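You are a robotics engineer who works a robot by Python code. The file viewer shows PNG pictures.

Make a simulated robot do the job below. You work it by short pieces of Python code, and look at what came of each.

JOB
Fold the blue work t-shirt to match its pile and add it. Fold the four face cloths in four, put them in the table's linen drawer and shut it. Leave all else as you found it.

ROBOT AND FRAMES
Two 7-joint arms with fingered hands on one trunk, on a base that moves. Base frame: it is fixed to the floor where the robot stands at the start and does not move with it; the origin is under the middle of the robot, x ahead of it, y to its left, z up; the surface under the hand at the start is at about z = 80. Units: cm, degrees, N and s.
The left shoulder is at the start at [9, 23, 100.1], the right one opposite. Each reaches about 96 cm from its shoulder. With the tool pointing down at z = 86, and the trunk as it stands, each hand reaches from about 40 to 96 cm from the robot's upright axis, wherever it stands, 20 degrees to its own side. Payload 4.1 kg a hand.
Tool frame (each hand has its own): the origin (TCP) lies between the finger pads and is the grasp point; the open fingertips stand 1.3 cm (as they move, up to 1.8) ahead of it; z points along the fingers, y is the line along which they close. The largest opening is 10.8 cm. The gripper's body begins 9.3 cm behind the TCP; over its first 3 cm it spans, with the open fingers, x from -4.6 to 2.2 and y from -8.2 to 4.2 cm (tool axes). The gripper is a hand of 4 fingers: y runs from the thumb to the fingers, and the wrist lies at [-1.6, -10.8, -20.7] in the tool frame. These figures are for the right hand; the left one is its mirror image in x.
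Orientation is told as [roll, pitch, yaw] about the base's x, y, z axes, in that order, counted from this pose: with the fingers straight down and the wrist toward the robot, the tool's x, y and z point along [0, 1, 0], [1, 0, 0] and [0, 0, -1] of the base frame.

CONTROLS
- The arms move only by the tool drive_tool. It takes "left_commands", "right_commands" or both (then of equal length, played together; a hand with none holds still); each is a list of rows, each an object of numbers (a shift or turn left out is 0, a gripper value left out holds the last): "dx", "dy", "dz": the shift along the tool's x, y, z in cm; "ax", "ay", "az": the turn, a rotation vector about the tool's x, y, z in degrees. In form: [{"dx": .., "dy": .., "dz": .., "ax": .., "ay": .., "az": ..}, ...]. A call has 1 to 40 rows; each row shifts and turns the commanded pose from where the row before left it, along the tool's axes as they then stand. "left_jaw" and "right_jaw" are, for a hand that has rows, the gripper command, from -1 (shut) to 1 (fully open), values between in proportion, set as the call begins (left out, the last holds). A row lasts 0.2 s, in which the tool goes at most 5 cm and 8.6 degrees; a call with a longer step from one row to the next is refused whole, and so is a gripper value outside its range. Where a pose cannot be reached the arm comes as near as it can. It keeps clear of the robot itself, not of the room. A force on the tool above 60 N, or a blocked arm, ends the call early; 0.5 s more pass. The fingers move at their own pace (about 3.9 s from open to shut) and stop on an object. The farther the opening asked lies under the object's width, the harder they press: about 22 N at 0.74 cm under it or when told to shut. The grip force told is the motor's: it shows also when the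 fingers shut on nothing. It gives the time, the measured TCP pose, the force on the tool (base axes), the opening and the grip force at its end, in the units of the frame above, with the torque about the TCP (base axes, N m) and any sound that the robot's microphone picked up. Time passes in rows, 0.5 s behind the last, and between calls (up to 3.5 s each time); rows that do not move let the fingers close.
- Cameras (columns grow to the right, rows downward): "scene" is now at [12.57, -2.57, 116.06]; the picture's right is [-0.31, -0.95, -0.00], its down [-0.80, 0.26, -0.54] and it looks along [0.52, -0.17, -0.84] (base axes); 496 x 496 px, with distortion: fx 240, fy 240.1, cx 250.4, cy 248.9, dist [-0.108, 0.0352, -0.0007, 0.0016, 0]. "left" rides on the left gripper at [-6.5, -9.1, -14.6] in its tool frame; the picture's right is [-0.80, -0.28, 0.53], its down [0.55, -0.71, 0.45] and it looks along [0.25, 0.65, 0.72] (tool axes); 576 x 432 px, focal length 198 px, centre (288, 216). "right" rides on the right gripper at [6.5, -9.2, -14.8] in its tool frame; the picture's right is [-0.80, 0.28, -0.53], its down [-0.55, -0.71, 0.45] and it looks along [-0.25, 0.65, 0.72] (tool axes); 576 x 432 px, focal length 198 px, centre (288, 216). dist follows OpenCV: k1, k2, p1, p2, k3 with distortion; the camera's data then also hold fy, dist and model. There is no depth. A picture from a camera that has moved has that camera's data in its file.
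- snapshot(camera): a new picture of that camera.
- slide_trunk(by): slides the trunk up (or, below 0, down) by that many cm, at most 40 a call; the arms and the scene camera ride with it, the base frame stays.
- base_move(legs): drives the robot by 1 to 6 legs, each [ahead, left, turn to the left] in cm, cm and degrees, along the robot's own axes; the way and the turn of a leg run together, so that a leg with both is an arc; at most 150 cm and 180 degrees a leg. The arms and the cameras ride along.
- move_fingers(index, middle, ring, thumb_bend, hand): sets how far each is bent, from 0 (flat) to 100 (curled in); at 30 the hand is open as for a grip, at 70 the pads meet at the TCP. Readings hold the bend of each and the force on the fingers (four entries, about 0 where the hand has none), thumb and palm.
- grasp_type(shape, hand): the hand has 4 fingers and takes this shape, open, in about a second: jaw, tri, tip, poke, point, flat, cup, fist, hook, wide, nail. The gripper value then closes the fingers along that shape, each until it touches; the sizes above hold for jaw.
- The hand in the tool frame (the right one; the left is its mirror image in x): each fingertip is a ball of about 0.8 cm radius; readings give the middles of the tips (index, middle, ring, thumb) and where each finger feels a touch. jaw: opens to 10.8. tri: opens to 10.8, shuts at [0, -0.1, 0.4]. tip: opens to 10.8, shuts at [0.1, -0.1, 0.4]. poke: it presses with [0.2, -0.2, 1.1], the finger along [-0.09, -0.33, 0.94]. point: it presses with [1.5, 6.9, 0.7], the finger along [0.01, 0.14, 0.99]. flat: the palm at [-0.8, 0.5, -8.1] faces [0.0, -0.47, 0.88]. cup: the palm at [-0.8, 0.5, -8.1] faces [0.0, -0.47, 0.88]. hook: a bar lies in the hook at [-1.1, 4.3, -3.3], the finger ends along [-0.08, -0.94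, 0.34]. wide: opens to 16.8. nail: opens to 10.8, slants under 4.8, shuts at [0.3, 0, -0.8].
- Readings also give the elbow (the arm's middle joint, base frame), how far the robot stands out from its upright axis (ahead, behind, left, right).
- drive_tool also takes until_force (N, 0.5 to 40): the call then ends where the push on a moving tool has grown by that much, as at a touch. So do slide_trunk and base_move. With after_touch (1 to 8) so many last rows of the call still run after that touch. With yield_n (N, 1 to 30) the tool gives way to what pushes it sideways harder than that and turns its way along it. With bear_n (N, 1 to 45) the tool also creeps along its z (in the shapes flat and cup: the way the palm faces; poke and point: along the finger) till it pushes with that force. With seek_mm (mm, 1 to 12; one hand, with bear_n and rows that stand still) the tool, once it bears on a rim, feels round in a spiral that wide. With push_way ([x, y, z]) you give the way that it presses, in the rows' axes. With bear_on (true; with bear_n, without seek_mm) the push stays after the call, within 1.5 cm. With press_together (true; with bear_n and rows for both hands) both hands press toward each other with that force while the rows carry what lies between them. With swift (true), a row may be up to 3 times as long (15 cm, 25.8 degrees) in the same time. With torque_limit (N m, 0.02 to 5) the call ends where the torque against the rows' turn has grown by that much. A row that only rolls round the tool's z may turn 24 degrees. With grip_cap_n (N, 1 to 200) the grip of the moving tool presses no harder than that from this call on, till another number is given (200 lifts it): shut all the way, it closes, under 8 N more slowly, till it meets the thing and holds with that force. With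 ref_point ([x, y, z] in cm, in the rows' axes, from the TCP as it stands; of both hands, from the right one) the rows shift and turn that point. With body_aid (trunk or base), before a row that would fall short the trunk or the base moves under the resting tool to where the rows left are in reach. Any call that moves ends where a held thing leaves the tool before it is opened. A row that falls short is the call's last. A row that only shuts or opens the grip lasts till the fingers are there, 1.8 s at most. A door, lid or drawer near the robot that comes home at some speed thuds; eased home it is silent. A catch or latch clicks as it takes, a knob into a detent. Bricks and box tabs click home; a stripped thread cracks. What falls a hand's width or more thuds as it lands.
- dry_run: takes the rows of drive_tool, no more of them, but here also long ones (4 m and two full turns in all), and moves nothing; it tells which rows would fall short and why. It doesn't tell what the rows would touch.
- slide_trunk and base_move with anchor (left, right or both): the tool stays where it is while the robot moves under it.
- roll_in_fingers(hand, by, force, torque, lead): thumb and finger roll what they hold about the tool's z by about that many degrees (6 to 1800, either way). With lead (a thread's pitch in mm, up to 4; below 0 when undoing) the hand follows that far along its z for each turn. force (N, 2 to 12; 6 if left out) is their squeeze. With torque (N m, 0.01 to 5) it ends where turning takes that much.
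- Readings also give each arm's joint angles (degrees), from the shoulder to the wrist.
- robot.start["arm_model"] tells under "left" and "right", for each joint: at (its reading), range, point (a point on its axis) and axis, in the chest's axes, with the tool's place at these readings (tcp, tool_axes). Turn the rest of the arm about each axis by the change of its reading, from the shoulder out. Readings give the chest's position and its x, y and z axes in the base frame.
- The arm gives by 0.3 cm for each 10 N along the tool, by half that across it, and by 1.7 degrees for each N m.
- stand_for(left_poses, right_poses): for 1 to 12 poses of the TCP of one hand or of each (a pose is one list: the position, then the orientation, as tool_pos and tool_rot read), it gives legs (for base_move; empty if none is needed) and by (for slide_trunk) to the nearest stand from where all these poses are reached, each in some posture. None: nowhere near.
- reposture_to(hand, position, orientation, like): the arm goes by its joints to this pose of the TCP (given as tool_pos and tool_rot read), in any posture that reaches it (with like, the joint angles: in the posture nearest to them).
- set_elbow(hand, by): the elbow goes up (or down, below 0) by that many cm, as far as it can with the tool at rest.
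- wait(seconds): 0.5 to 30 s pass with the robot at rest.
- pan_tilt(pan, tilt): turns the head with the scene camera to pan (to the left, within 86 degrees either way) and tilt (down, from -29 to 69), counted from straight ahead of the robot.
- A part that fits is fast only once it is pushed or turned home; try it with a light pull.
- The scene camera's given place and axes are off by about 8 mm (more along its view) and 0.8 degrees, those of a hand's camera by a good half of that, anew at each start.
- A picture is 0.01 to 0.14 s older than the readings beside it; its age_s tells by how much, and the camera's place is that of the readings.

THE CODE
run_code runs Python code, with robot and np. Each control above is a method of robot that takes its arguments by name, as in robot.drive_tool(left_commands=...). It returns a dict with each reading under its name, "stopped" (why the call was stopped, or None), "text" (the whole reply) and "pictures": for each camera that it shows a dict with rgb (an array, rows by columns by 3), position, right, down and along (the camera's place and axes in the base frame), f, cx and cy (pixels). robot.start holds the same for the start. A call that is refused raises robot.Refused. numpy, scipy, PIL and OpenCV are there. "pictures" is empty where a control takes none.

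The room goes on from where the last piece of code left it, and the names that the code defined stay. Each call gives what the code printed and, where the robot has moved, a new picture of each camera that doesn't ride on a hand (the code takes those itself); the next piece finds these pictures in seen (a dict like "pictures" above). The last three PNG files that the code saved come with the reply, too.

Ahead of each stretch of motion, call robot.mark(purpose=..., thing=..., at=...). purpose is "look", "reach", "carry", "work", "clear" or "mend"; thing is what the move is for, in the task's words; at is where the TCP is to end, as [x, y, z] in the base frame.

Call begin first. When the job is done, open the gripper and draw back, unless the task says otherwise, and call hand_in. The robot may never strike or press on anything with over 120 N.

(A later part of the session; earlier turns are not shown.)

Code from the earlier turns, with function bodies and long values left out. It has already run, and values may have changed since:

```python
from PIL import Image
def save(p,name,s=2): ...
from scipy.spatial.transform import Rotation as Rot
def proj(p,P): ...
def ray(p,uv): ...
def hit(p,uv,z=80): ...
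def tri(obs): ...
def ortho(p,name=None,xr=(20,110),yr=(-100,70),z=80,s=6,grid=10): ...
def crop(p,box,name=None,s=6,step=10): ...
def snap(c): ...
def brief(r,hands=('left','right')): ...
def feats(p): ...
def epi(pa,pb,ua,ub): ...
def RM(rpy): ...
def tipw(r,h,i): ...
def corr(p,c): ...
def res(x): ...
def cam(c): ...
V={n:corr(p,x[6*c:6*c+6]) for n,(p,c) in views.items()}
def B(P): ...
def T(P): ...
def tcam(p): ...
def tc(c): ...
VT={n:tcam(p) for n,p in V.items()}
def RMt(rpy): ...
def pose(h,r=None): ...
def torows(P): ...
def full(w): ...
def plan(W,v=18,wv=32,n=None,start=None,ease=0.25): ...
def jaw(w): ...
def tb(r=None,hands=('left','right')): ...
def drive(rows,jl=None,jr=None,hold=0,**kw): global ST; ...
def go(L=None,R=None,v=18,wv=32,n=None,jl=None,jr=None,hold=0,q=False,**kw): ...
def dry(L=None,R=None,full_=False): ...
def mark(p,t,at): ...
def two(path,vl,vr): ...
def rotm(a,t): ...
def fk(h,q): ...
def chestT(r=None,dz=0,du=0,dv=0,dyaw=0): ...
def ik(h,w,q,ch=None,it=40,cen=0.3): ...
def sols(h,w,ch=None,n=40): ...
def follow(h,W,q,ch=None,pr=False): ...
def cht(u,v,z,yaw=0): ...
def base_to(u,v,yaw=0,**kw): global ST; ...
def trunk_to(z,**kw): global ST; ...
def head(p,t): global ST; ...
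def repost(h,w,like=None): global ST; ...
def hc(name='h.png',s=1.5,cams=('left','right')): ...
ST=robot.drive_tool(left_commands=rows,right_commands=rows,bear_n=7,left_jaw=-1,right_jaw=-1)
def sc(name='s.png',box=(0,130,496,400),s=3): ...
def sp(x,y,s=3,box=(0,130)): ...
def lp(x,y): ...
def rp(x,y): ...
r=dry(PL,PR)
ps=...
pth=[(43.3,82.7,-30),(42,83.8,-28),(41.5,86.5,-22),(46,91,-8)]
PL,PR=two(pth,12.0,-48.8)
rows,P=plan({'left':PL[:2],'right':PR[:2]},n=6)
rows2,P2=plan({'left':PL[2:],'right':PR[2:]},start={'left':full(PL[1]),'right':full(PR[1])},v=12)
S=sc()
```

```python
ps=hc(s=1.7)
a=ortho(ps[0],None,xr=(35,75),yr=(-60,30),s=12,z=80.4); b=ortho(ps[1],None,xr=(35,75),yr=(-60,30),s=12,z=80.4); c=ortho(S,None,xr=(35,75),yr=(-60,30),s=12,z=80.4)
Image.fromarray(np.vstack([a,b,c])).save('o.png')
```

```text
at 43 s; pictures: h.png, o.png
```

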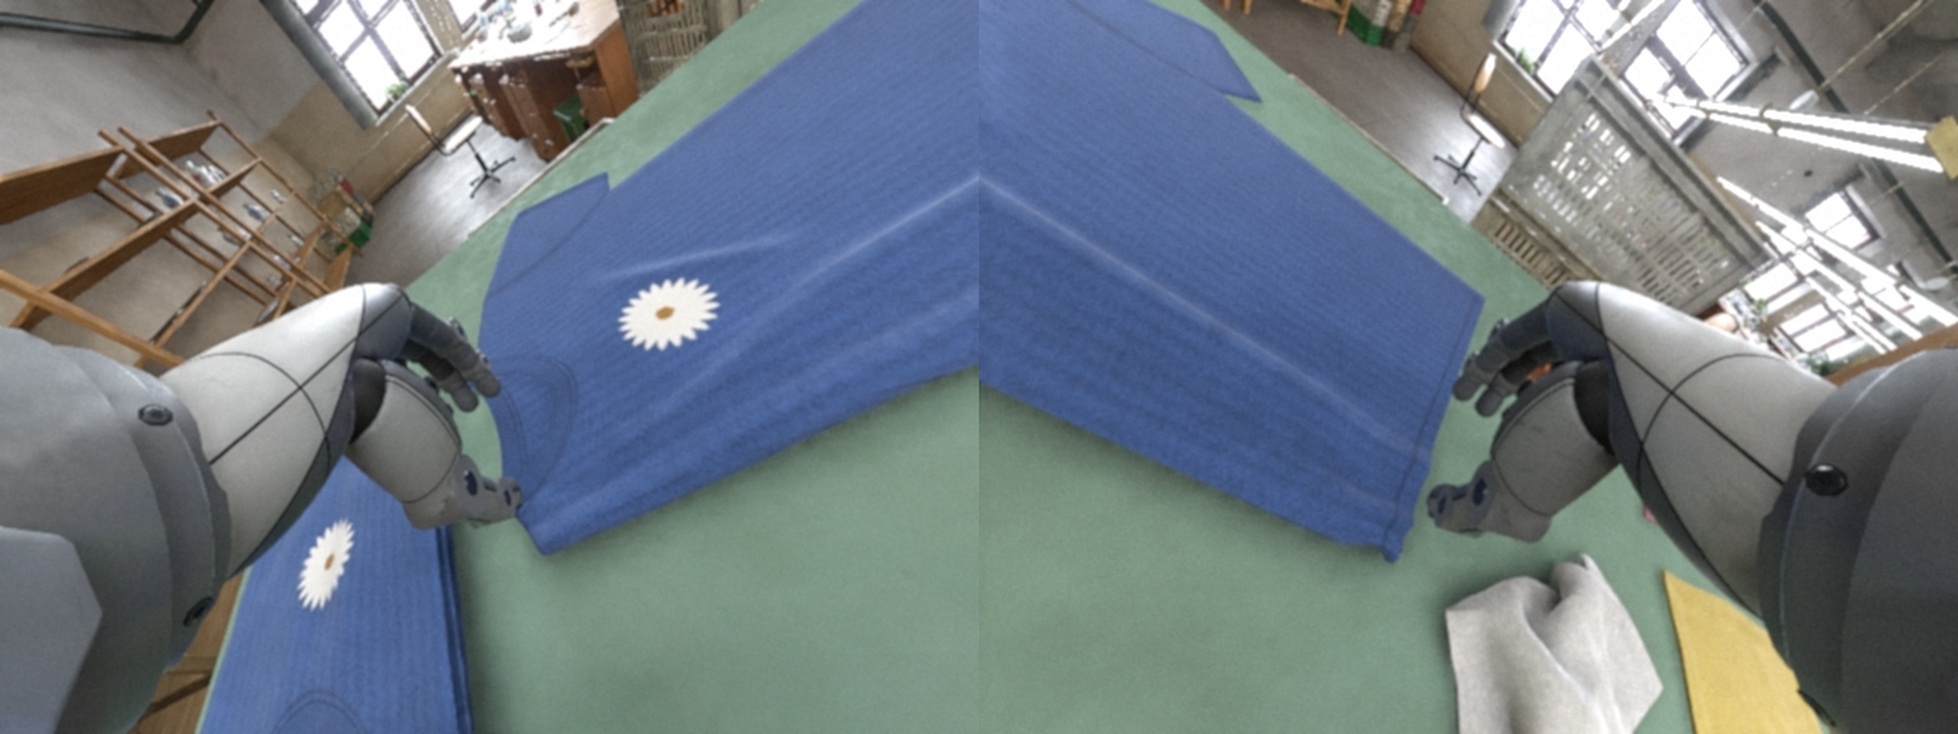

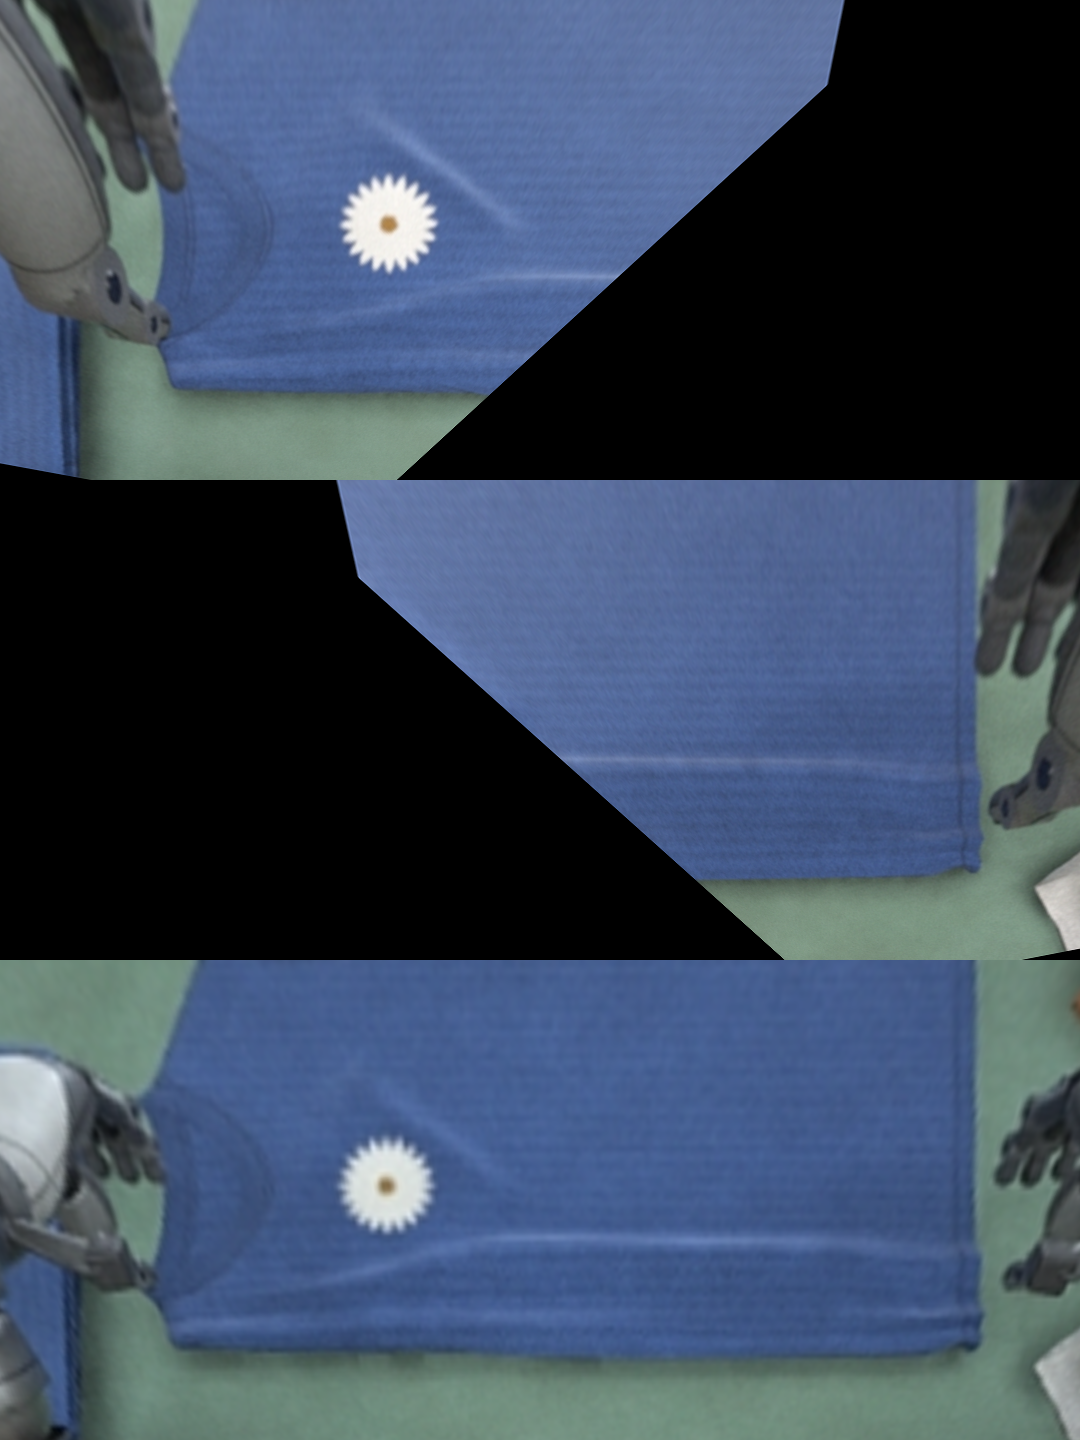

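```python
up2=[(66.5,83,0),(62.5,87.3,0),(55,95.3,0),(47.5,104,0)]
dn2=[(49,101.5,3),(53.5,99.3,10),(57,95,20),(59.3,90.5,26),(63.7,87.8,28),(66.9,85,28),(68.7,82.3,28)]
r=dry(*two([(69.4,83,0)]+up2+dn2+[(71,84,26),(71,88,20)],12,-48.8))
```

```text
every row is in reach
left fingertips at the last pose, as now bent (base frame): [[72.3, 18.7, 86.6], [72.1, 20.6, 86.6], [72.1, 22.4, 87.0], [66.0, 19.3, 89.0]]
right fingertips at the last pose, as now bent (base frame): [[78.6, -39.8, 86.6], [78.7, -41.6, 86.7], [79.1, -43.4, 87.0], [72.6, -41.6, 89.0]]
at 43 s; pictures: scene
```

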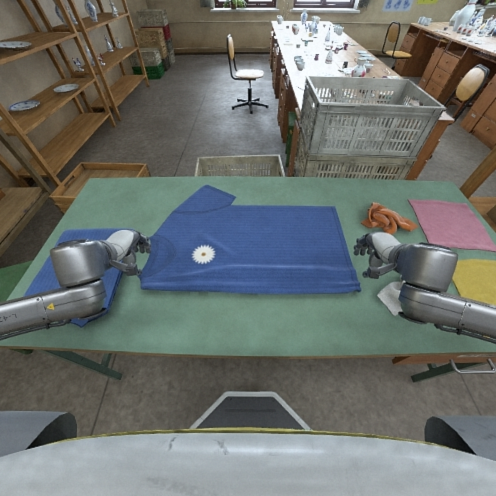

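```python
def press(hs,n=7,dz=(0.6,0.4,0.2),k=5):
    global ST
    rows=[{'dz':d} for d in dz]+[{'dz':0}]*k
    ST=robot.drive_tool(bear_n=n,**{h+'_commands':rows for h in hs})
def pinch(hs,dy=0,n=7,k=8,extra=3):
    global ST
    a={}
    for h in hs:
        d=dy[h] if isinstance(dy,dict) else dy
        a[h+'_commands']=[{'dy':d/k}]*k+[{'dz':0}]*extra; a[h+'_jaw']=-1
    ST=robot.drive_tool(bear_n=n,**a)
LR=('left','right')
mark('reach','blue work t-shirt',[69.4,11.3,81.4])
go(L=[[60,11.5,90,0,-3,0],[68.5,11.3,86,0,-1.5,0],[69.4,11.3,82.8,0,-1.5,0]],R=[[60,-48.6,90,0,-3,0],[68.5,-48.5,86,0,-1.5,0],[69.4,-48.5,82.8,0,-1.5,0]],v=16,q=True)
press(LR); tb()
mark('work','blue work t-shirt',[67.3,11.3,81.4])
pinch(LR,dy=-2.1); tb()
ps=hc();S=sc()
```

```text
t 47.7 stopped: None base [-3.07, -18.81, 6.3] chest 126.01
  left [69.3, 11.2, 81.5, 0.3, -1.4, -0.4] F [-0.8, 3.0, 7.3] open 5.02 grip 0.2 ff [0.0, 0.0, 0.0, 0.0, 0.1, 0.0] q [42, 46, -59, 84, 29, -51, 57] elb [28.0, 29.0, 108.0]
  right [69.3, -48.4, 81.4, 0.2, -1.6, 0.2] F [-0.1, -0.3, 5.7] open 5.05 grip 0.1 ff [0.1, 0.1, 0.1, 0.0, 0.1, 0.0] q [41, 48, -58, 84, 30, -50, 57] elb [28.0, -66.0, 108.0]
  ! left joints allow a turn about the tool's z of: [40.0, -110.0]
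  ! right joints allow a turn about the tool's z of: [110.0, -30.0]
t 50.5 stopped: None base [-3.07, -18.81, 6.3] chest 126.01
  left [67.3, 11.2, 81.5, 0.2, -1.8, -0.3] F [-0.5, -1.2, 7.2] open 0.0 grip 21.9 ff [0.0, 0.0, 0.1, 0.0, 0.0, 0.0] q [39, 48, -58, 89, 27, -52, 59] elb [27.0, 30.0, 107.0]
  right [67.3, -48.4, 81.4, 0.1, -1.9, 0.2] F [1.3, 0.1, 7.6] open 0.0 grip 21.8 ff [0.1, 0.0, 0.0, 0.0, 0.0, 0.0] q [39, 49, -58, 89, 27, -51, 59] elb [26.0, -67.0, 108.0]
  ! left joints allow a turn about the tool's z of: [40.0, -120.0]
  ! right joints allow a turn about the tool's z of: [120.0, -40.0]
at 51 s; pictures: scene, h.png, s.png
```

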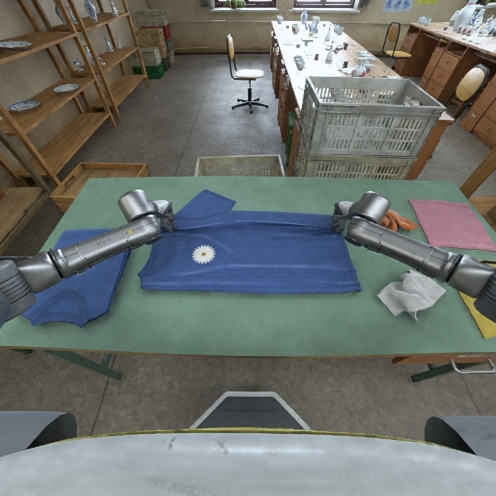

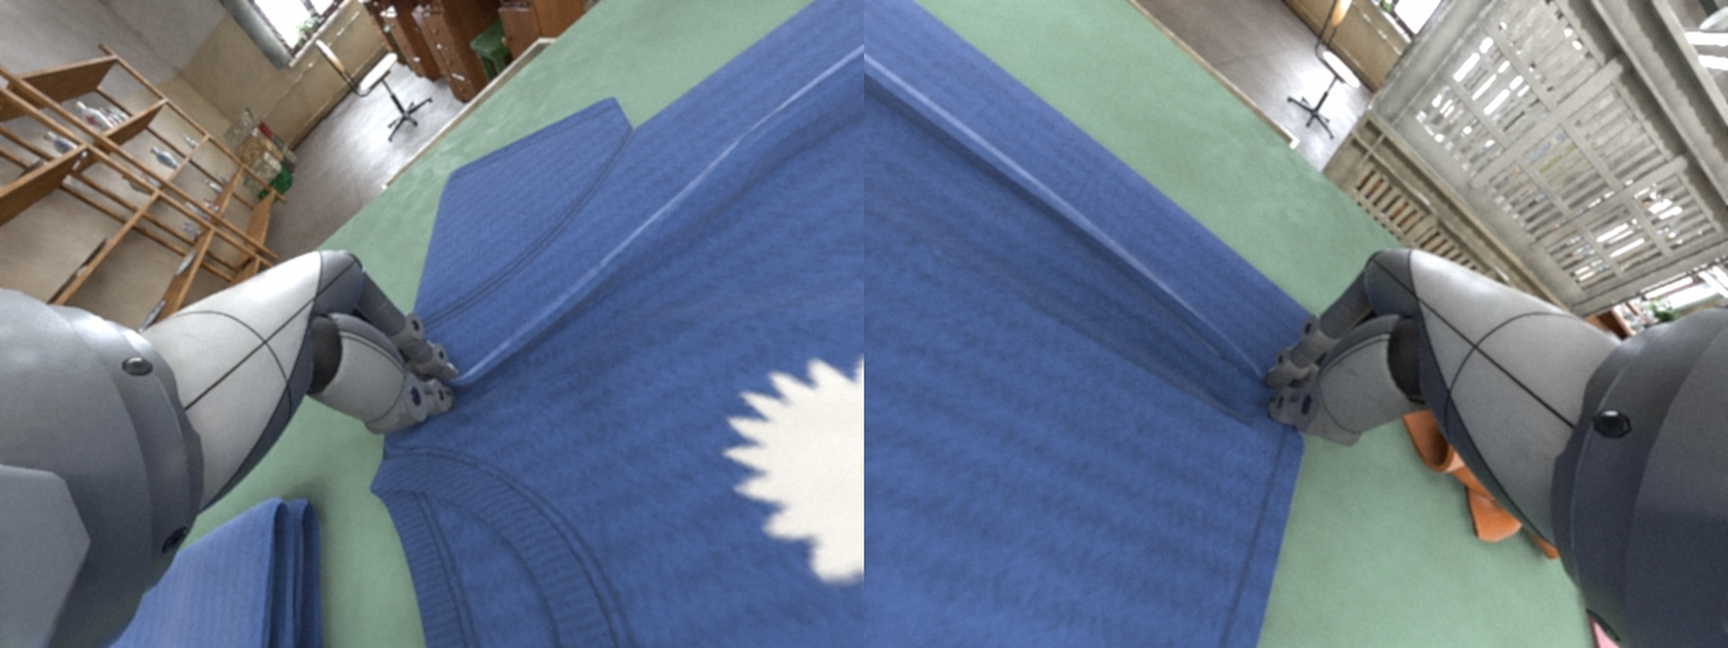

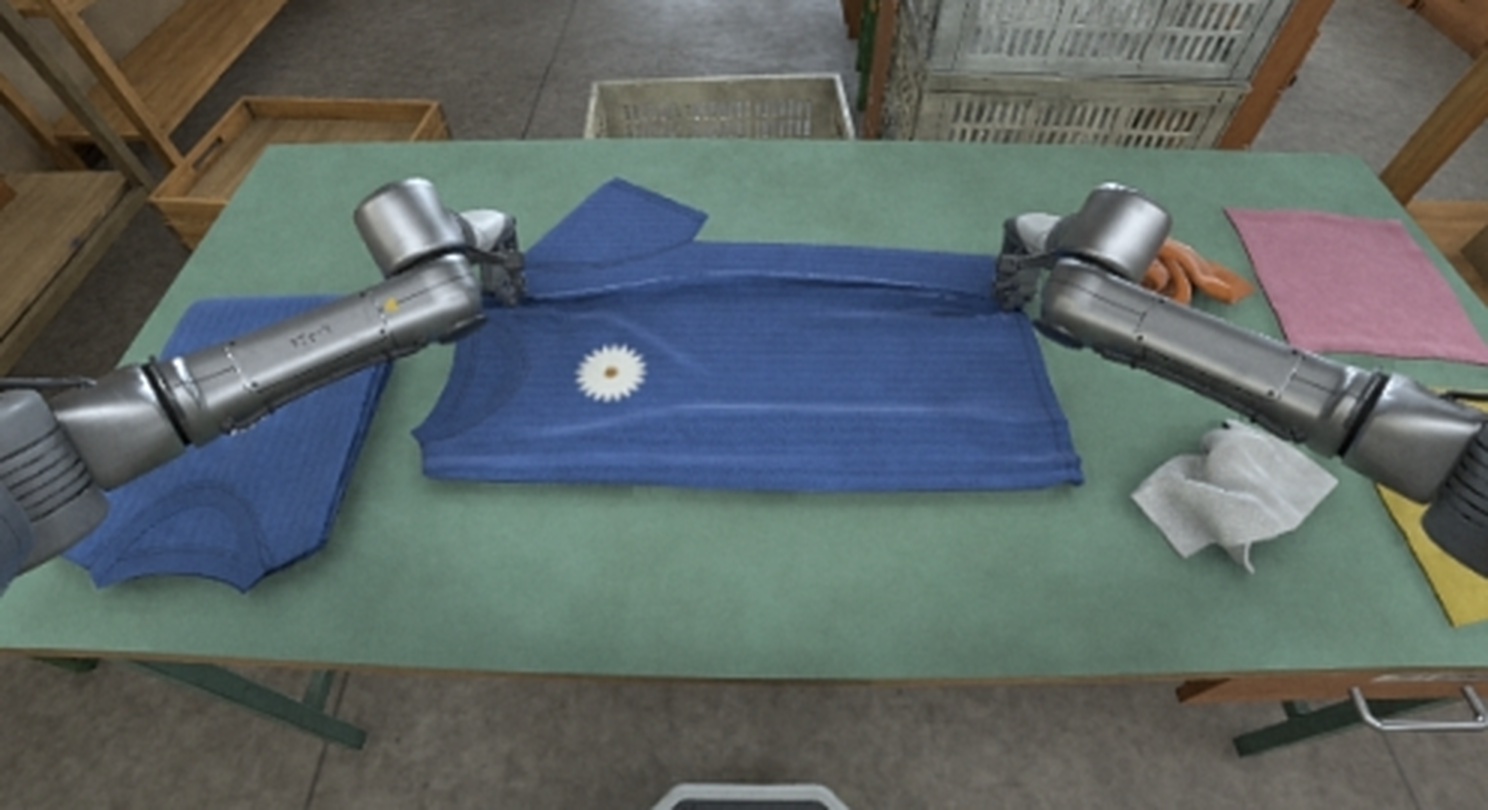

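```python
PL,PR=two(up2,11.6,-48.8); PL[0][1]=11.4; PR[0][1]=-48.6
mark('work','blue work t-shirt',PL[-1])
go(L=PL,R=PR,v=10)
ps=hc();S=sc()
```

```text
t 54.5 stopped: None base [-3.07, -18.81, 6.3] chest 125.95
  left [47.6, 11.6, 103.8, 0.0, 0.0, 0.2] F [0.4, -1.7, -3.4] open 0.0 grip 21.6 ff [0.0, 0.0, 0.1, 0.0, 0.1, 0.1] q [37, 79, -45, 143, 43, -77, 74] elb [17.0, 41.0, 122.0]
  right [47.6, -48.7, 103.6, 0.0, 0.3, -0.2] F [0.2, -0.0, -1.7] open 0.0 grip 21.5 ff [0.1, 0.0, 0.0, 0.0, 0.0, 0.1] q [35, 81, -43, 143, 44, -76, 74] elb [17.0, -78.0, 123.0]
  ! left joints allow a turn about the tool's z of: [250.0, -90.0]
  ! right joints allow a turn about the tool's z of: [90.0, -250.0]
at 56 s; pictures: scene, h.png, s.png
```

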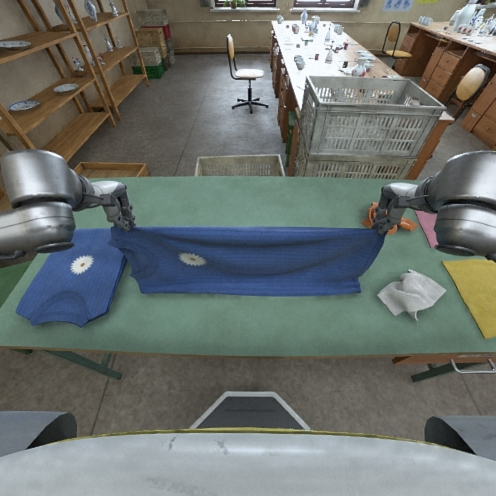

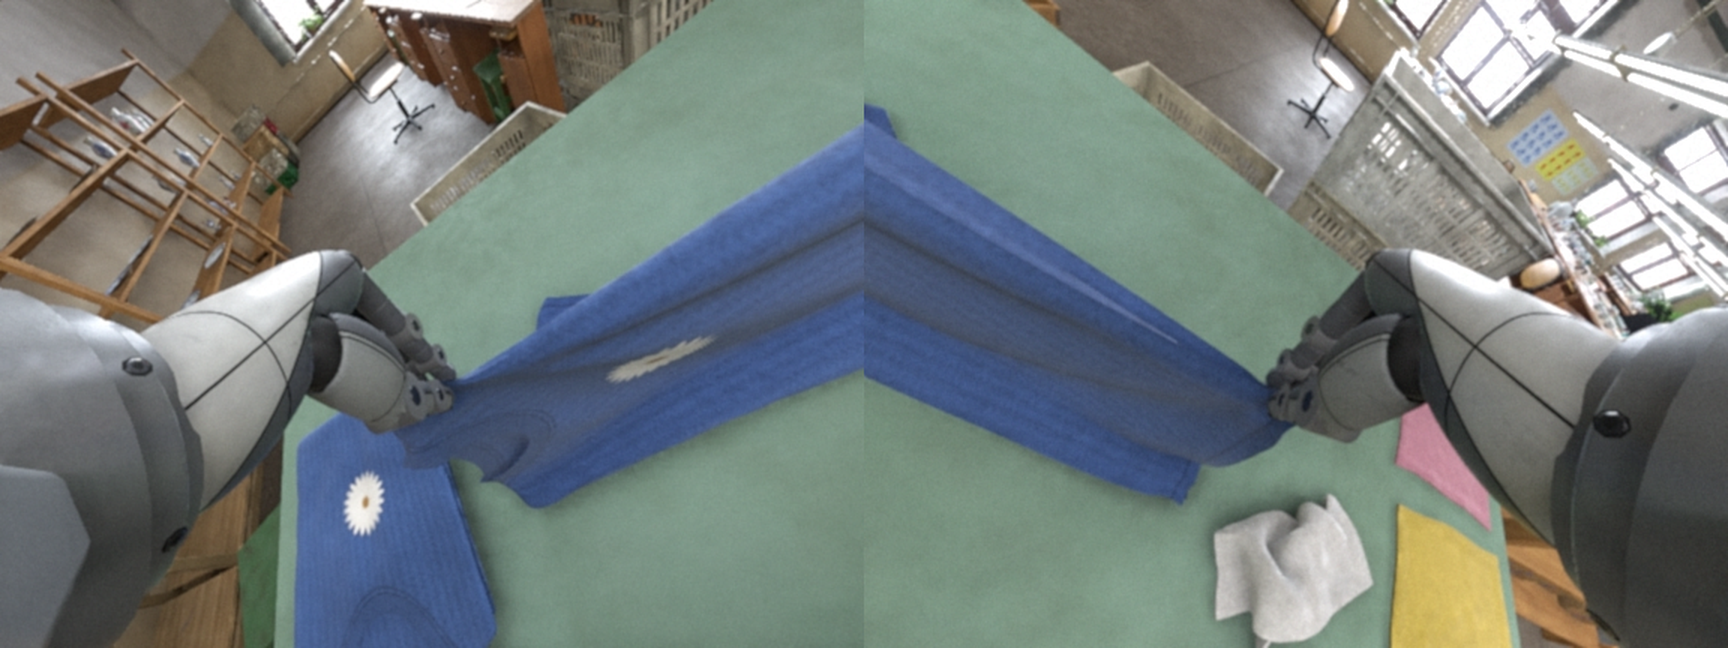

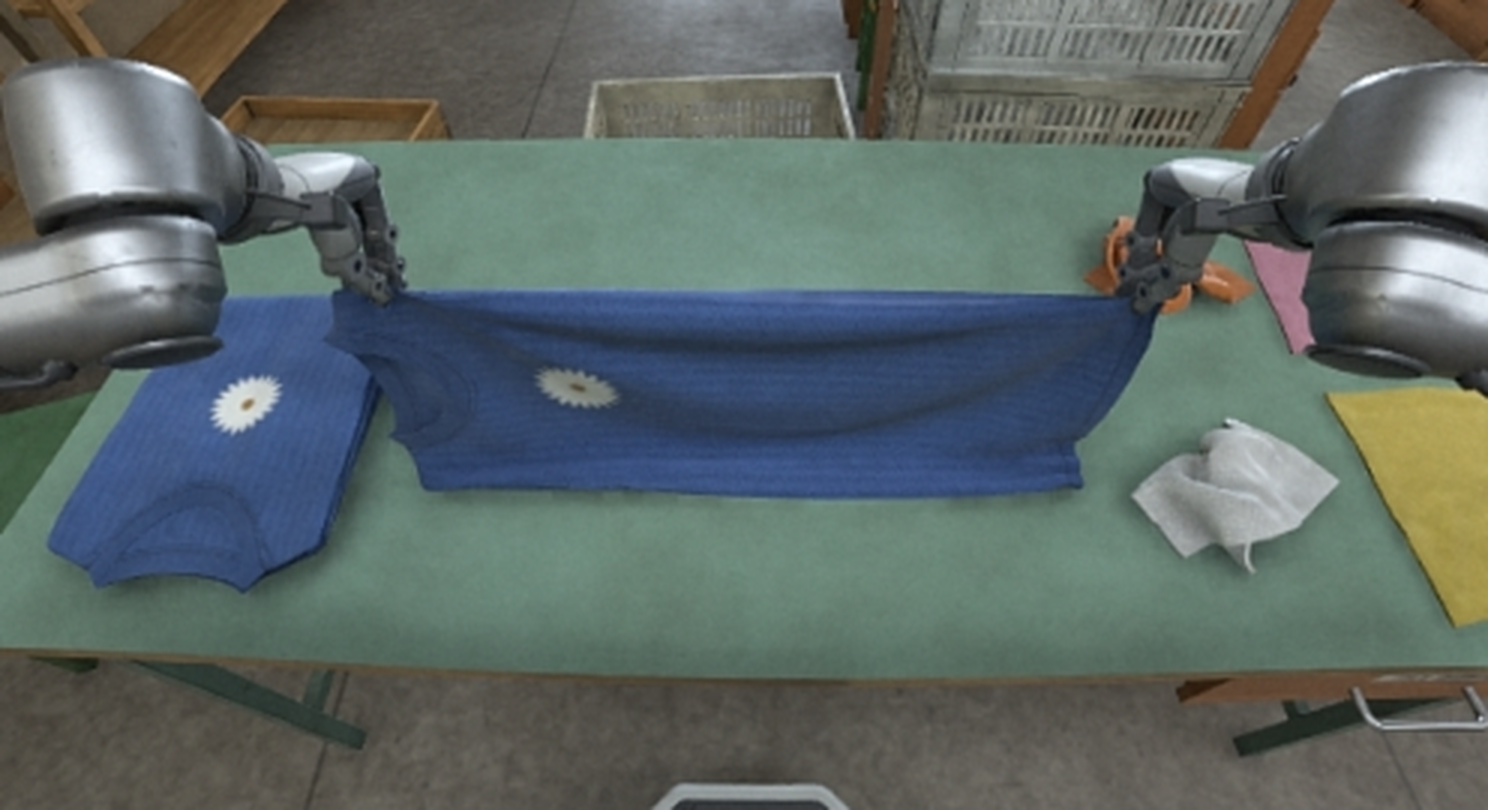

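```python
tp=hit(ps[0],[lp(545,297)],80.3); print(tp)
PL,PR=two(dn2,11.6,-48.8)
mark('work','blue work t-shirt',PL[-1])
if tp[0,0]>62:
    go(L=PL,R=PR,v=9)
    ps=hc();S=sc()
```

```text
[[64.79  0.2  80.3 ]]
t 60.5 stopped: None base [-3.07, -18.81, 6.3] chest 125.94
  left [68.6, 11.5, 82.2, -0.3, 28.3, -0.3] F [-0.2, -2.3, 0.0] open 0.0 grip 22.6 ff [0.0, 0.1, 0.0, 0.0, 0.1, 0.1] q [57, 38, -59, 61, 65, -72, 32] elb [36.0, 22.0, 112.0]
  right [68.7, -48.9, 82.3, -0.4, 27.9, -0.2] F [-0.7, 0.2, 2.1] open 0.0 grip 21.6 ff [0.1, 0.1, 0.0, 0.0, 0.0, 0.0] q [56, 40, -60, 62, 65, -72, 32] elb [36.0, -59.0, 112.0]
  ! left joints allow a turn about the tool's z of: [30.0, -60.0]
  ! right joints allow a turn about the tool's z of: [60.0, -40.0]
at 62 s; pictures: scene, h.png, s.png
```

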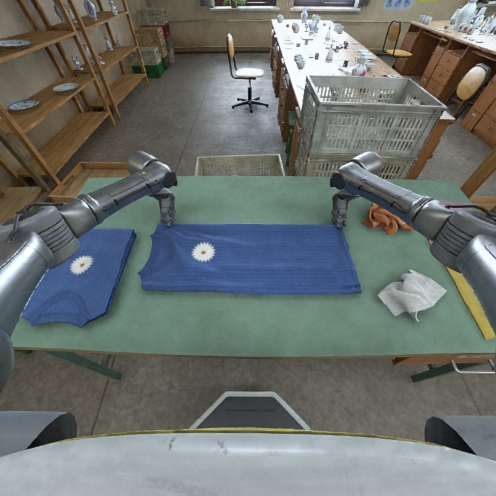

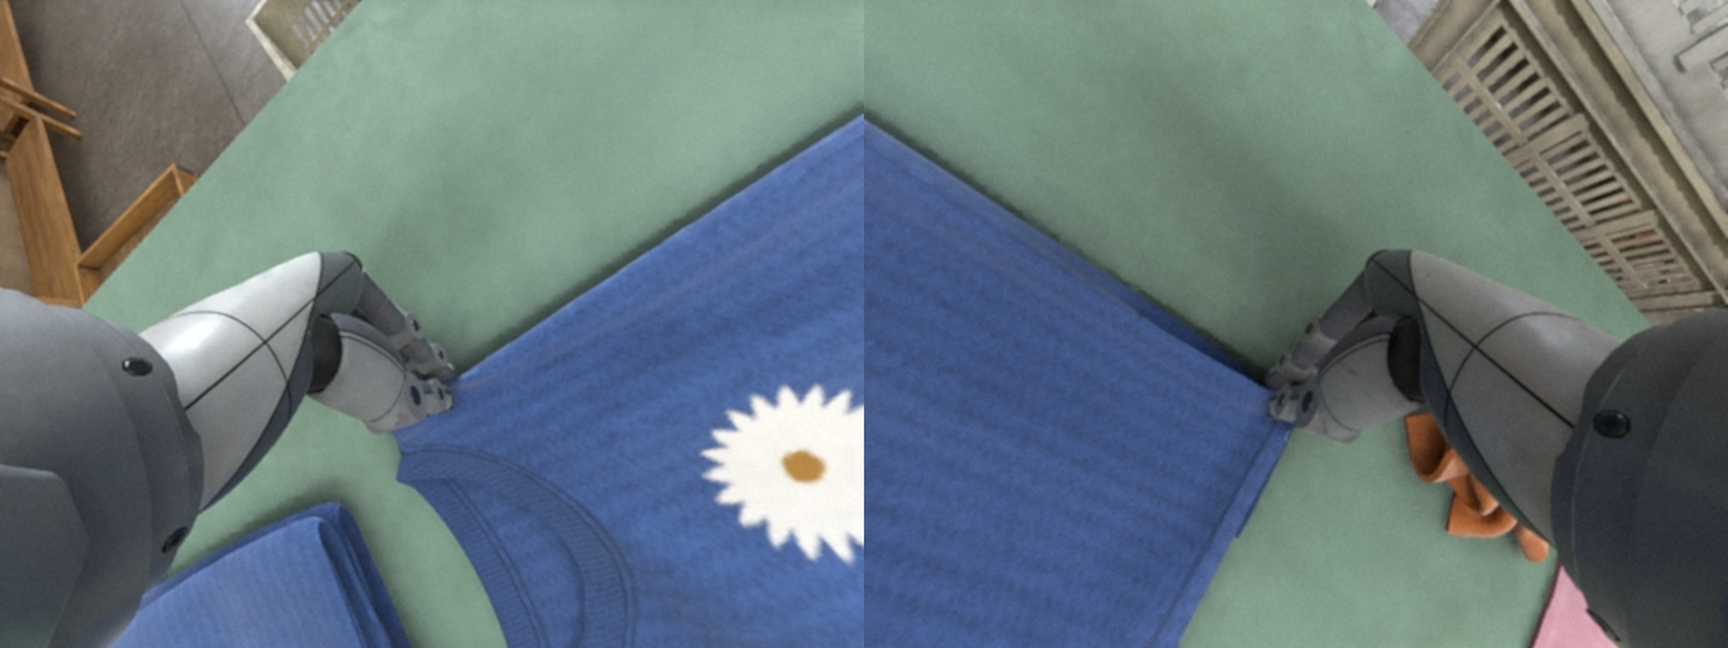

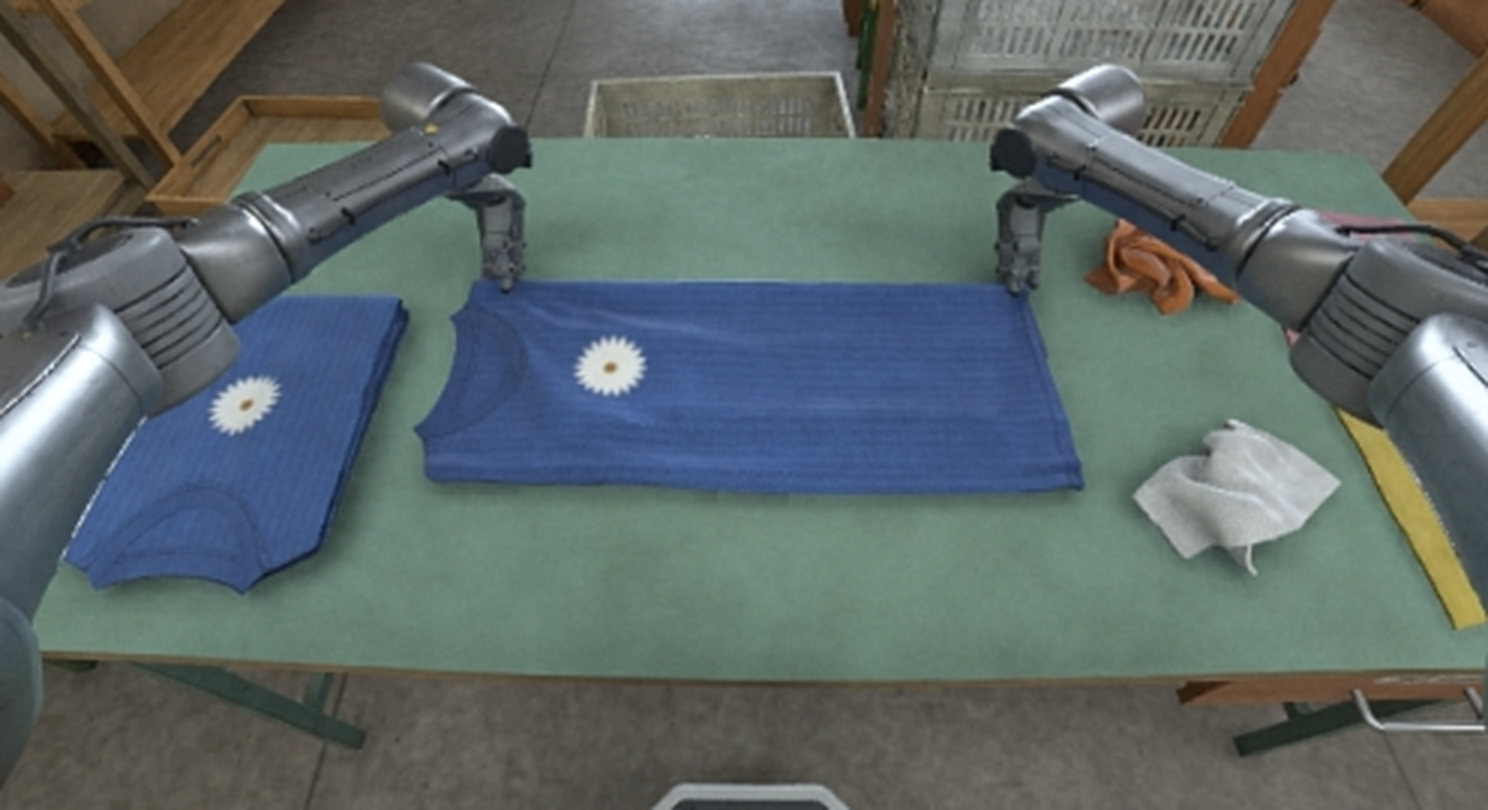

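```python
mark('clear','blue work t-shirt',[66,11.4,92])
pth=[(69.3,82.8,28),(70.6,83.9,26),(70.8,86.5,20),(66,92,5)]
PL,PR=two(pth,11.4,-48.6)
def chain(segs):
    out={};st=None
    for W,kw in segs:
        rows,P=plan(W,start=st,**kw); st={h:P[h][-1] for h in P}
        for h in rows: out[h]=out.get(h,[])+rows[h]
    return out
drive(chain([({'left':PL[:2],'right':PR[:2]},dict(n=6)),({'left':PL[2:],'right':PR[2:]},dict(v=12))]),jl=5,jr=5); tb()
ps=hc();S=sc(); ortho(S,'o.png',xr=(25,85),yr=(-60,60),s=12,z=81,grid=5)
```

```text
t 64.9 stopped: None base [-3.06, -18.81, 6.3] chest 126.08
  left [66.0, 11.4, 92.1, 0.0, 4.8, -0.1] F [1.2, 1.1, -2.0] open 5.02 grip 0.1 ff [0.0, 0.0, 0.0, 0.0, 0.0, 0.1] q [48, 56, -56, 100, 44, -66, 56] elb [28.0, 32.0, 114.0]
  right [66.0, -48.5, 92.0, 0.4, 5.2, 0.1] F [0.5, -0.9, 1.3] open 5.04 grip 0.0 ff [0.0, 0.0, 0.0, 0.0, 0.0, 0.1] q [47, 57, -54, 100, 45, -66, 55] elb [28.0, -69.0, 114.0]
  ! left joints allow a turn about the tool's z of: [110.0, -140.0]
  ! right joints allow a turn about the tool's z of: [140.0, -110.0]
at 65 s; pictures: scene, h.png, s.png, o.png
```

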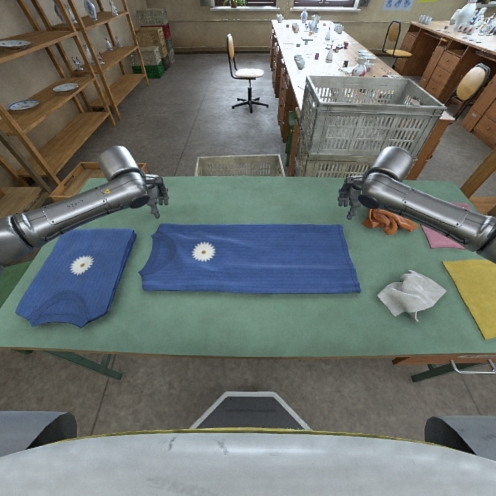

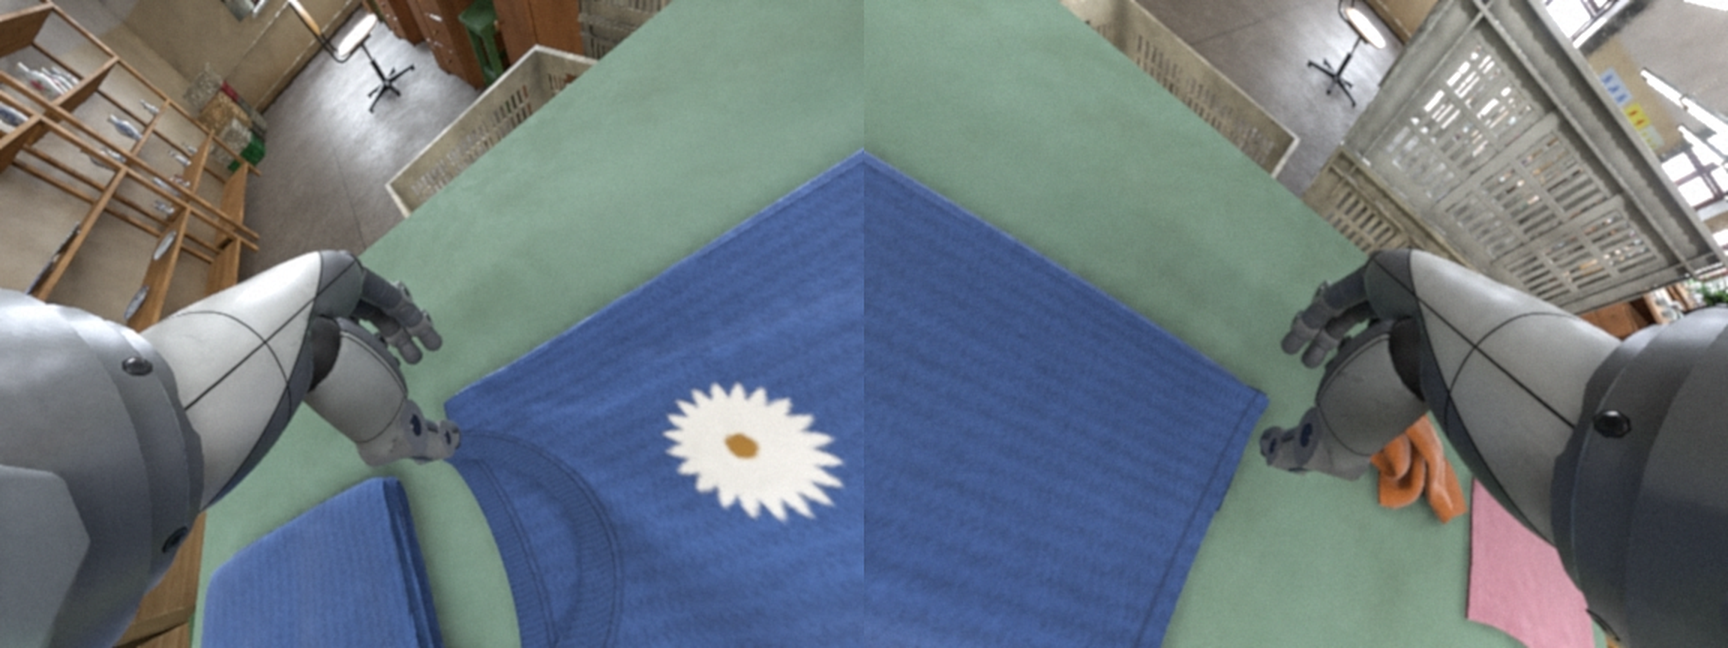

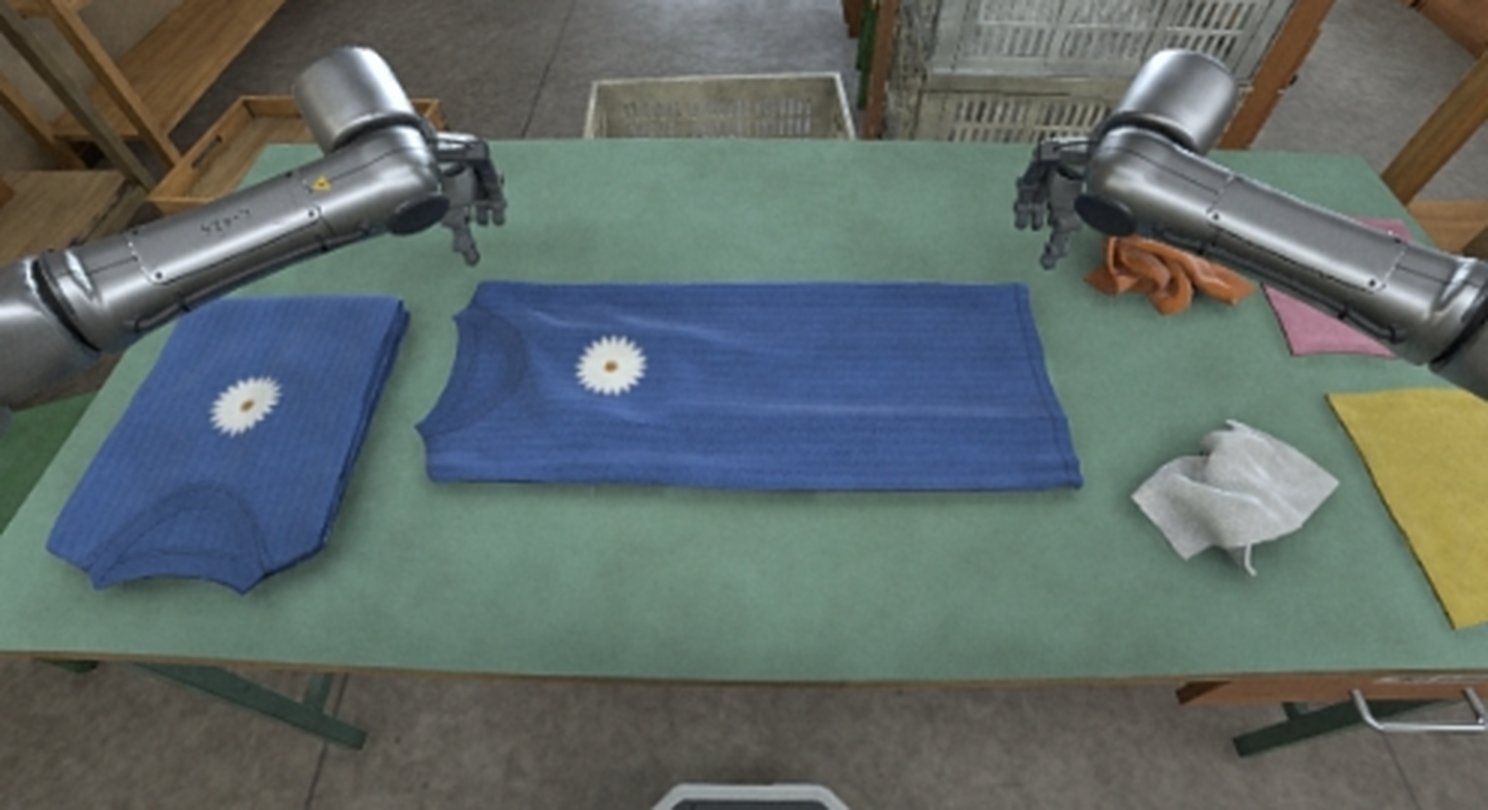

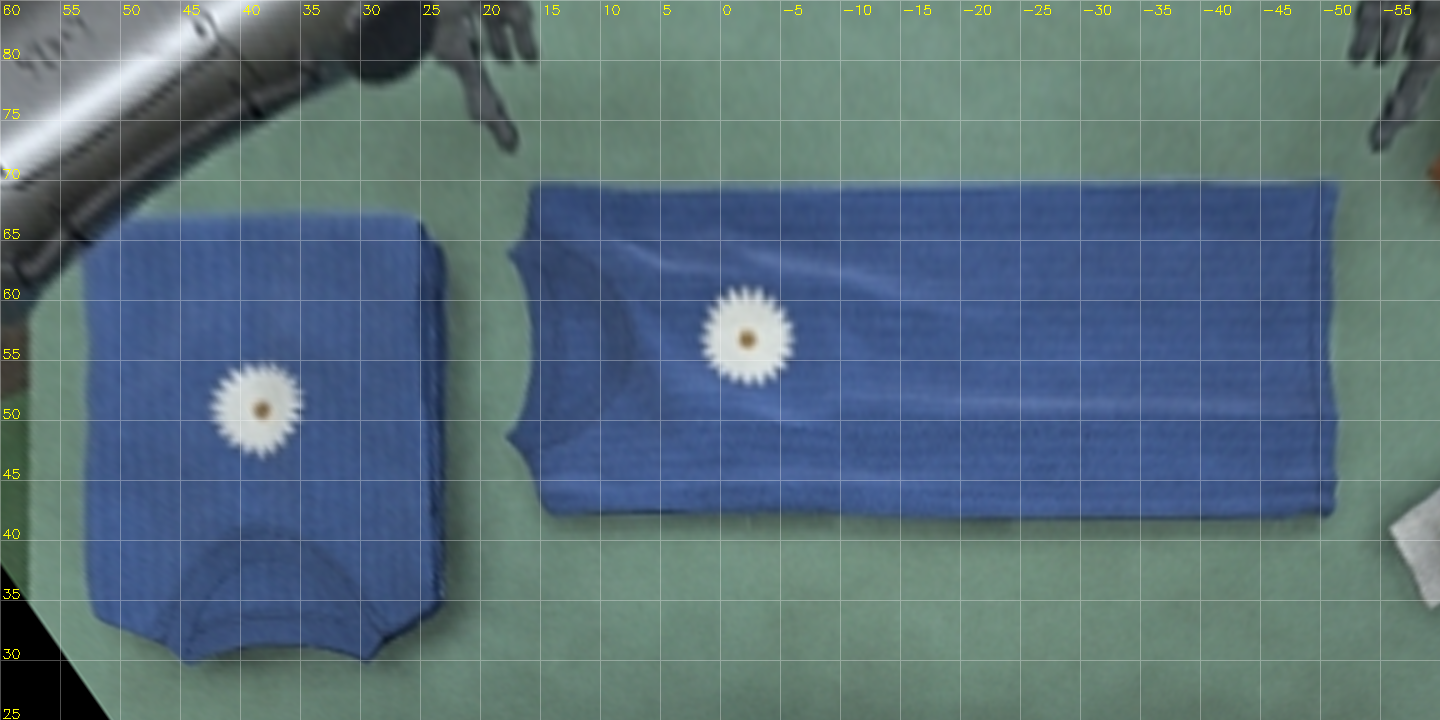

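```python
print('foot ends',hit(S,[(121,376),(415,378)],2),hit(VT['S3'],[(134,398),(444,361)],2), tri([(S,(121,376)),(VT['S3'],(134,398))]))
# base front from two trunk heights
a=dict(S); a['position']=S['position']-np.array([-5.1,-18.4,0]); 
Rr=Rot.from_euler('z',0.1,degrees=True).as_matrix()
b={k:(Rr@np.array(v) if k in('position','right','down','along') else v) for k,v in V['S3'].items()}; b['position']=b['position']-np.array([-0.25,0.15,0])
print('base front',tri([(a,(226,391.5)),(b,(222,388))]))
for z in (10,20,30): print(z,hit(a,[(226,391.5),(276,391.5),(190,430)],z))
for (u,v,yaw) in [(-5.1,-18.4,0),(-5,-5,-15),(-4,0,-30),(-5,10,-35)]:
    ch=cht(u,v,126,yaw)
    for h,uu in (('left',66.8),('right',45)):
        q=np.array(ST[h+'_joint angles']); p,R_,_,_=fk(h,q); w0=np.r_[ch[0]+ch[1]@p,0,5,yaw]
        W=[w0,[uu,-18.2,92,0,0,-90],[uu,-18.2,81.5,0,0,-90],[uu,-18.2,118,0,0,-90]]
        print(u,v,yaw,h,follow(h,W,q,ch,pr=True))
```

```text
foot ends [[  29.13   53.55    2.  ]
 [  29.06 -109.68    2.  ]] [[  28.82   53.94    2.  ]
 [  28.24 -107.56    2.  ]] (array([29.42, 55.36, -1.48]), [array([-0.2,  0.3]), array([ 0.2, -0.4])])
base front (array([25.62, 10.29, 32.71]), [array([-0.2,  0.2]), array([ 0.2, -0.2])])
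10 [[ 27.99  12.27  10.  ]
 [ 28.25 -12.64  10.  ]
 [ 11.14  28.13  10.  ]]
20 [[ 26.98  11.37  20.  ]
 [ 27.23 -11.69  20.  ]
 [ 11.39  26.05  20.  ]]
30 [[ 25.98  10.47  30.  ]
 [ 26.2  -10.74  30.  ]
 [ 11.63  23.97  30.  ]]
    [65.12181063412933, 11.018705946794817, 92.51427773630246, 0.0, 5.0, 0.0] [49, 56, -57, 100, 45, -66, 56] 0.0 [28.0, 32.0, 115.0]
    [66.8, -18.2, 92.0, 0.0, 0.0, -90.0] [71, 26, -64, 64, 101, -61, -48] 0.0 [40.0, 12.0, 118.0]
    [66.8, -18.2, 81.5, 0.0, 0.0, -90.0] [66, 18, -64, 49, 100, -58, -61] 0.0 [39.0, 7.0, 113.0]
    [66.8, -18.2, 118.0, 0.0, 0.0, -90.0] [90, 34, -59, 67, 112, -76, -38] 0.0 [41.0, 13.0, 132.0]
-5.1 -18.4 0 left (39, np.float64(0.0))
    [64.83565380176947, -48.86339346385892, 92.53932896632756, 0.0, 5.0, 0.0] [47, 57, -55, 100, 45, -66, 55] 0.0 [27.0, -69.0, 115.0]
    [45.0, -18.2, 92.0, 0.0, 0.0, -90.0] [106, 13, -113, 104, 106, -83, 172] 7.2 [40.0, -33.0, 136.0]
    [45.0, -18.2, 81.5, 0.0, 0.0, -90.0] [117, -17, -144, 90, 135, -49, 172] 1.0 [32.0, -16.0, 133.0]
    [45.0, -18.2, 118.0, 0.0, 0.0, -90.0] [146, 16, -122, 102, 142, -80, 162] 0.0 [25.0, -29.0, 158.0]
-5.1 -18.4 0 right (0, np.float64(7.2))
    [70.44318184158713, 5.2415458763175184, 92.51427773630246, 0.0, 5.0, -15.0] [49, 56, -57, 100, 45, -66, 56] 0.0 [40.0, 35.0, 115.0]
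    [66.8, -18.2, 92.0, 0.0, 0.0, -90.0] [67, 35, -65, 75, 93, -54, -31] 0.0 [47.0, 19.0, 117.0]
    [66.8, -18.2, 81.5, 0.0, 0.0, -90.0] [61, 28, -66, 63, 93, -49, -41] 0.0 [45.0, 16.0, 112.0]
    [66.8, -18.2, 118.0, 0.0, 0.0, -90.0] [87, 43, -60, 78, 105, -70, -22] 0.0 [48.0, 19.0, 132.0]
-5 -5 -15 left (44, np.float64(0.0))
    [54.668147778642044, -52.52605763874137, 92.53932896632756, 0.0, 5.0, -15.0] [47, 57, -55, 100, 45, -66, 55] 0.0 [13.0, -63.0, 115.0]
    [45.0, -18.2, 92.0, 0.0, 0.0, -90.0] [90, 18, -99, 107, 84, -102, 172] 3.9 [35.0, -38.0, 127.0]
    [45.0, -18.2, 81.5, 0.0, 0.0, -90.0] [72, 14, -97, 97, 67, -107, 172] 2.2 [33.0, -38.0, 115.0]
    [45.0, -18.2, 118.0, 0.0, 0.0, -90.0] [142, 22, -116, 108, 127, -81, 159] 0.0 [23.0, -27.0, 158.0]
-5 -5 -15 right (0, np.float64(3.9))
    [71.52322488229365, -9.633558620676013, 92.51427773630246, 0.0, 5.0, -30.0] [49, 56, -57, 100, 45, -66, 56] 0.0 [50.0, 27.0, 115.0]
    [66.8, -18.2, 92.0, 0.0, 0.0, -90.0] [59, 53, -63, 90, 86, -48, -17] 0.0 [52.0, 22.0, 118.0]
    [66.8, -18.2, 81.5, 0.0, 0.0, -90.0] [53, 46, -66, 80, 85, -42, -24] 0.0 [51.0, 20.0, 112.0]
    [66.8, -18.2, 118.0, 0.0, 0.0, -90.0] [79, 61, -56, 93, 102, -67, -11] 0.0 [53.0, 23.0, 131.0]
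-4 0 -30 left (44, np.float64(0.0))
    [41.33435609067666, -61.349899526067375, 92.53932896632756, 0.0, 5.0, -30.0] [47, 57, -55, 100, 45, -66, 55] 0.0 [-1.0, -60.0, 115.0]
    [45.0, -18.2, 92.0, 0.0, 0.0, -90.0] [93, 8, -99, 100, 79, -100, 171] 0.0 [29.0, -35.0, 127.0]
    [45.0, -18.2, 81.5, 0.0, 0.0, -90.0] [80, 3, -104, 90, 68, -99, 169] 0.0 [28.0, -34.0, 118.0]
    [45.0, -18.2, 118.0, 0.0, 0.0, -90.0] [137, 17, -106, 102, 118, -85, 154] 0.0 [20.0, -27.0, 155.0]
-4 0 -30 right (1, np.float64(0.0))
    [69.3962162536434, -6.179182780988192, 92.51427773630246, 0.0, 5.0, -35.0] [49, 56, -57, 100, 45, -66, 56] 0.0 [51.0, 32.0, 115.0]
    [66.8, -18.2, 92.0, 0.0, 0.0, -90.0] [62, 46, -63, 80, 85, -49, -15] 0.0 [53.0, 23.0, 117.0]
    [66.8, -18.2, 81.5, 0.0, 0.0, -90.0] [56, 39, -65, 69, 85, -42, -23] 0.0 [51.0, 20.0, 112.0]
    [66.8, -18.2, 118.0, 0.0, 0.0, -90.0] [82, 54, -58, 83, 98, -67, -9] 0.0 [54.0, 23.0, 131.0]
-5 10 -35 left (44, np.float64(0.0))
    [34.81484911824671, -55.067594113399366, 92.53932896632756, 0.0, 5.0, -35.0] [47, 57, -55, 100, 45, -66, 55] 0.0 [-8.0, -50.0, 115.0]
    [45.0, -18.2, 92.0, 0.0, 0.0, -90.0] [87, 14, -96, 98, 69, -102, 158] 0.0 [23.0, -32.0, 124.0]
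    [45.0, -18.2, 81.5, 0.0, 0.0, -90.0] [79, 8, -104, 87, 62, -95, 158] 0.0 [22.0, -30.0, 118.0]
    [45.0, -18.2, 118.0, 0.0, 0.0, -90.0] [129, 22, -104, 101, 107, -88, 147] 0.0 [17.0, -25.0, 152.0]
-5 10 -35 right (5, np.float64(0.0))
at 65 s; pictures: none, as the robot has not moved
```

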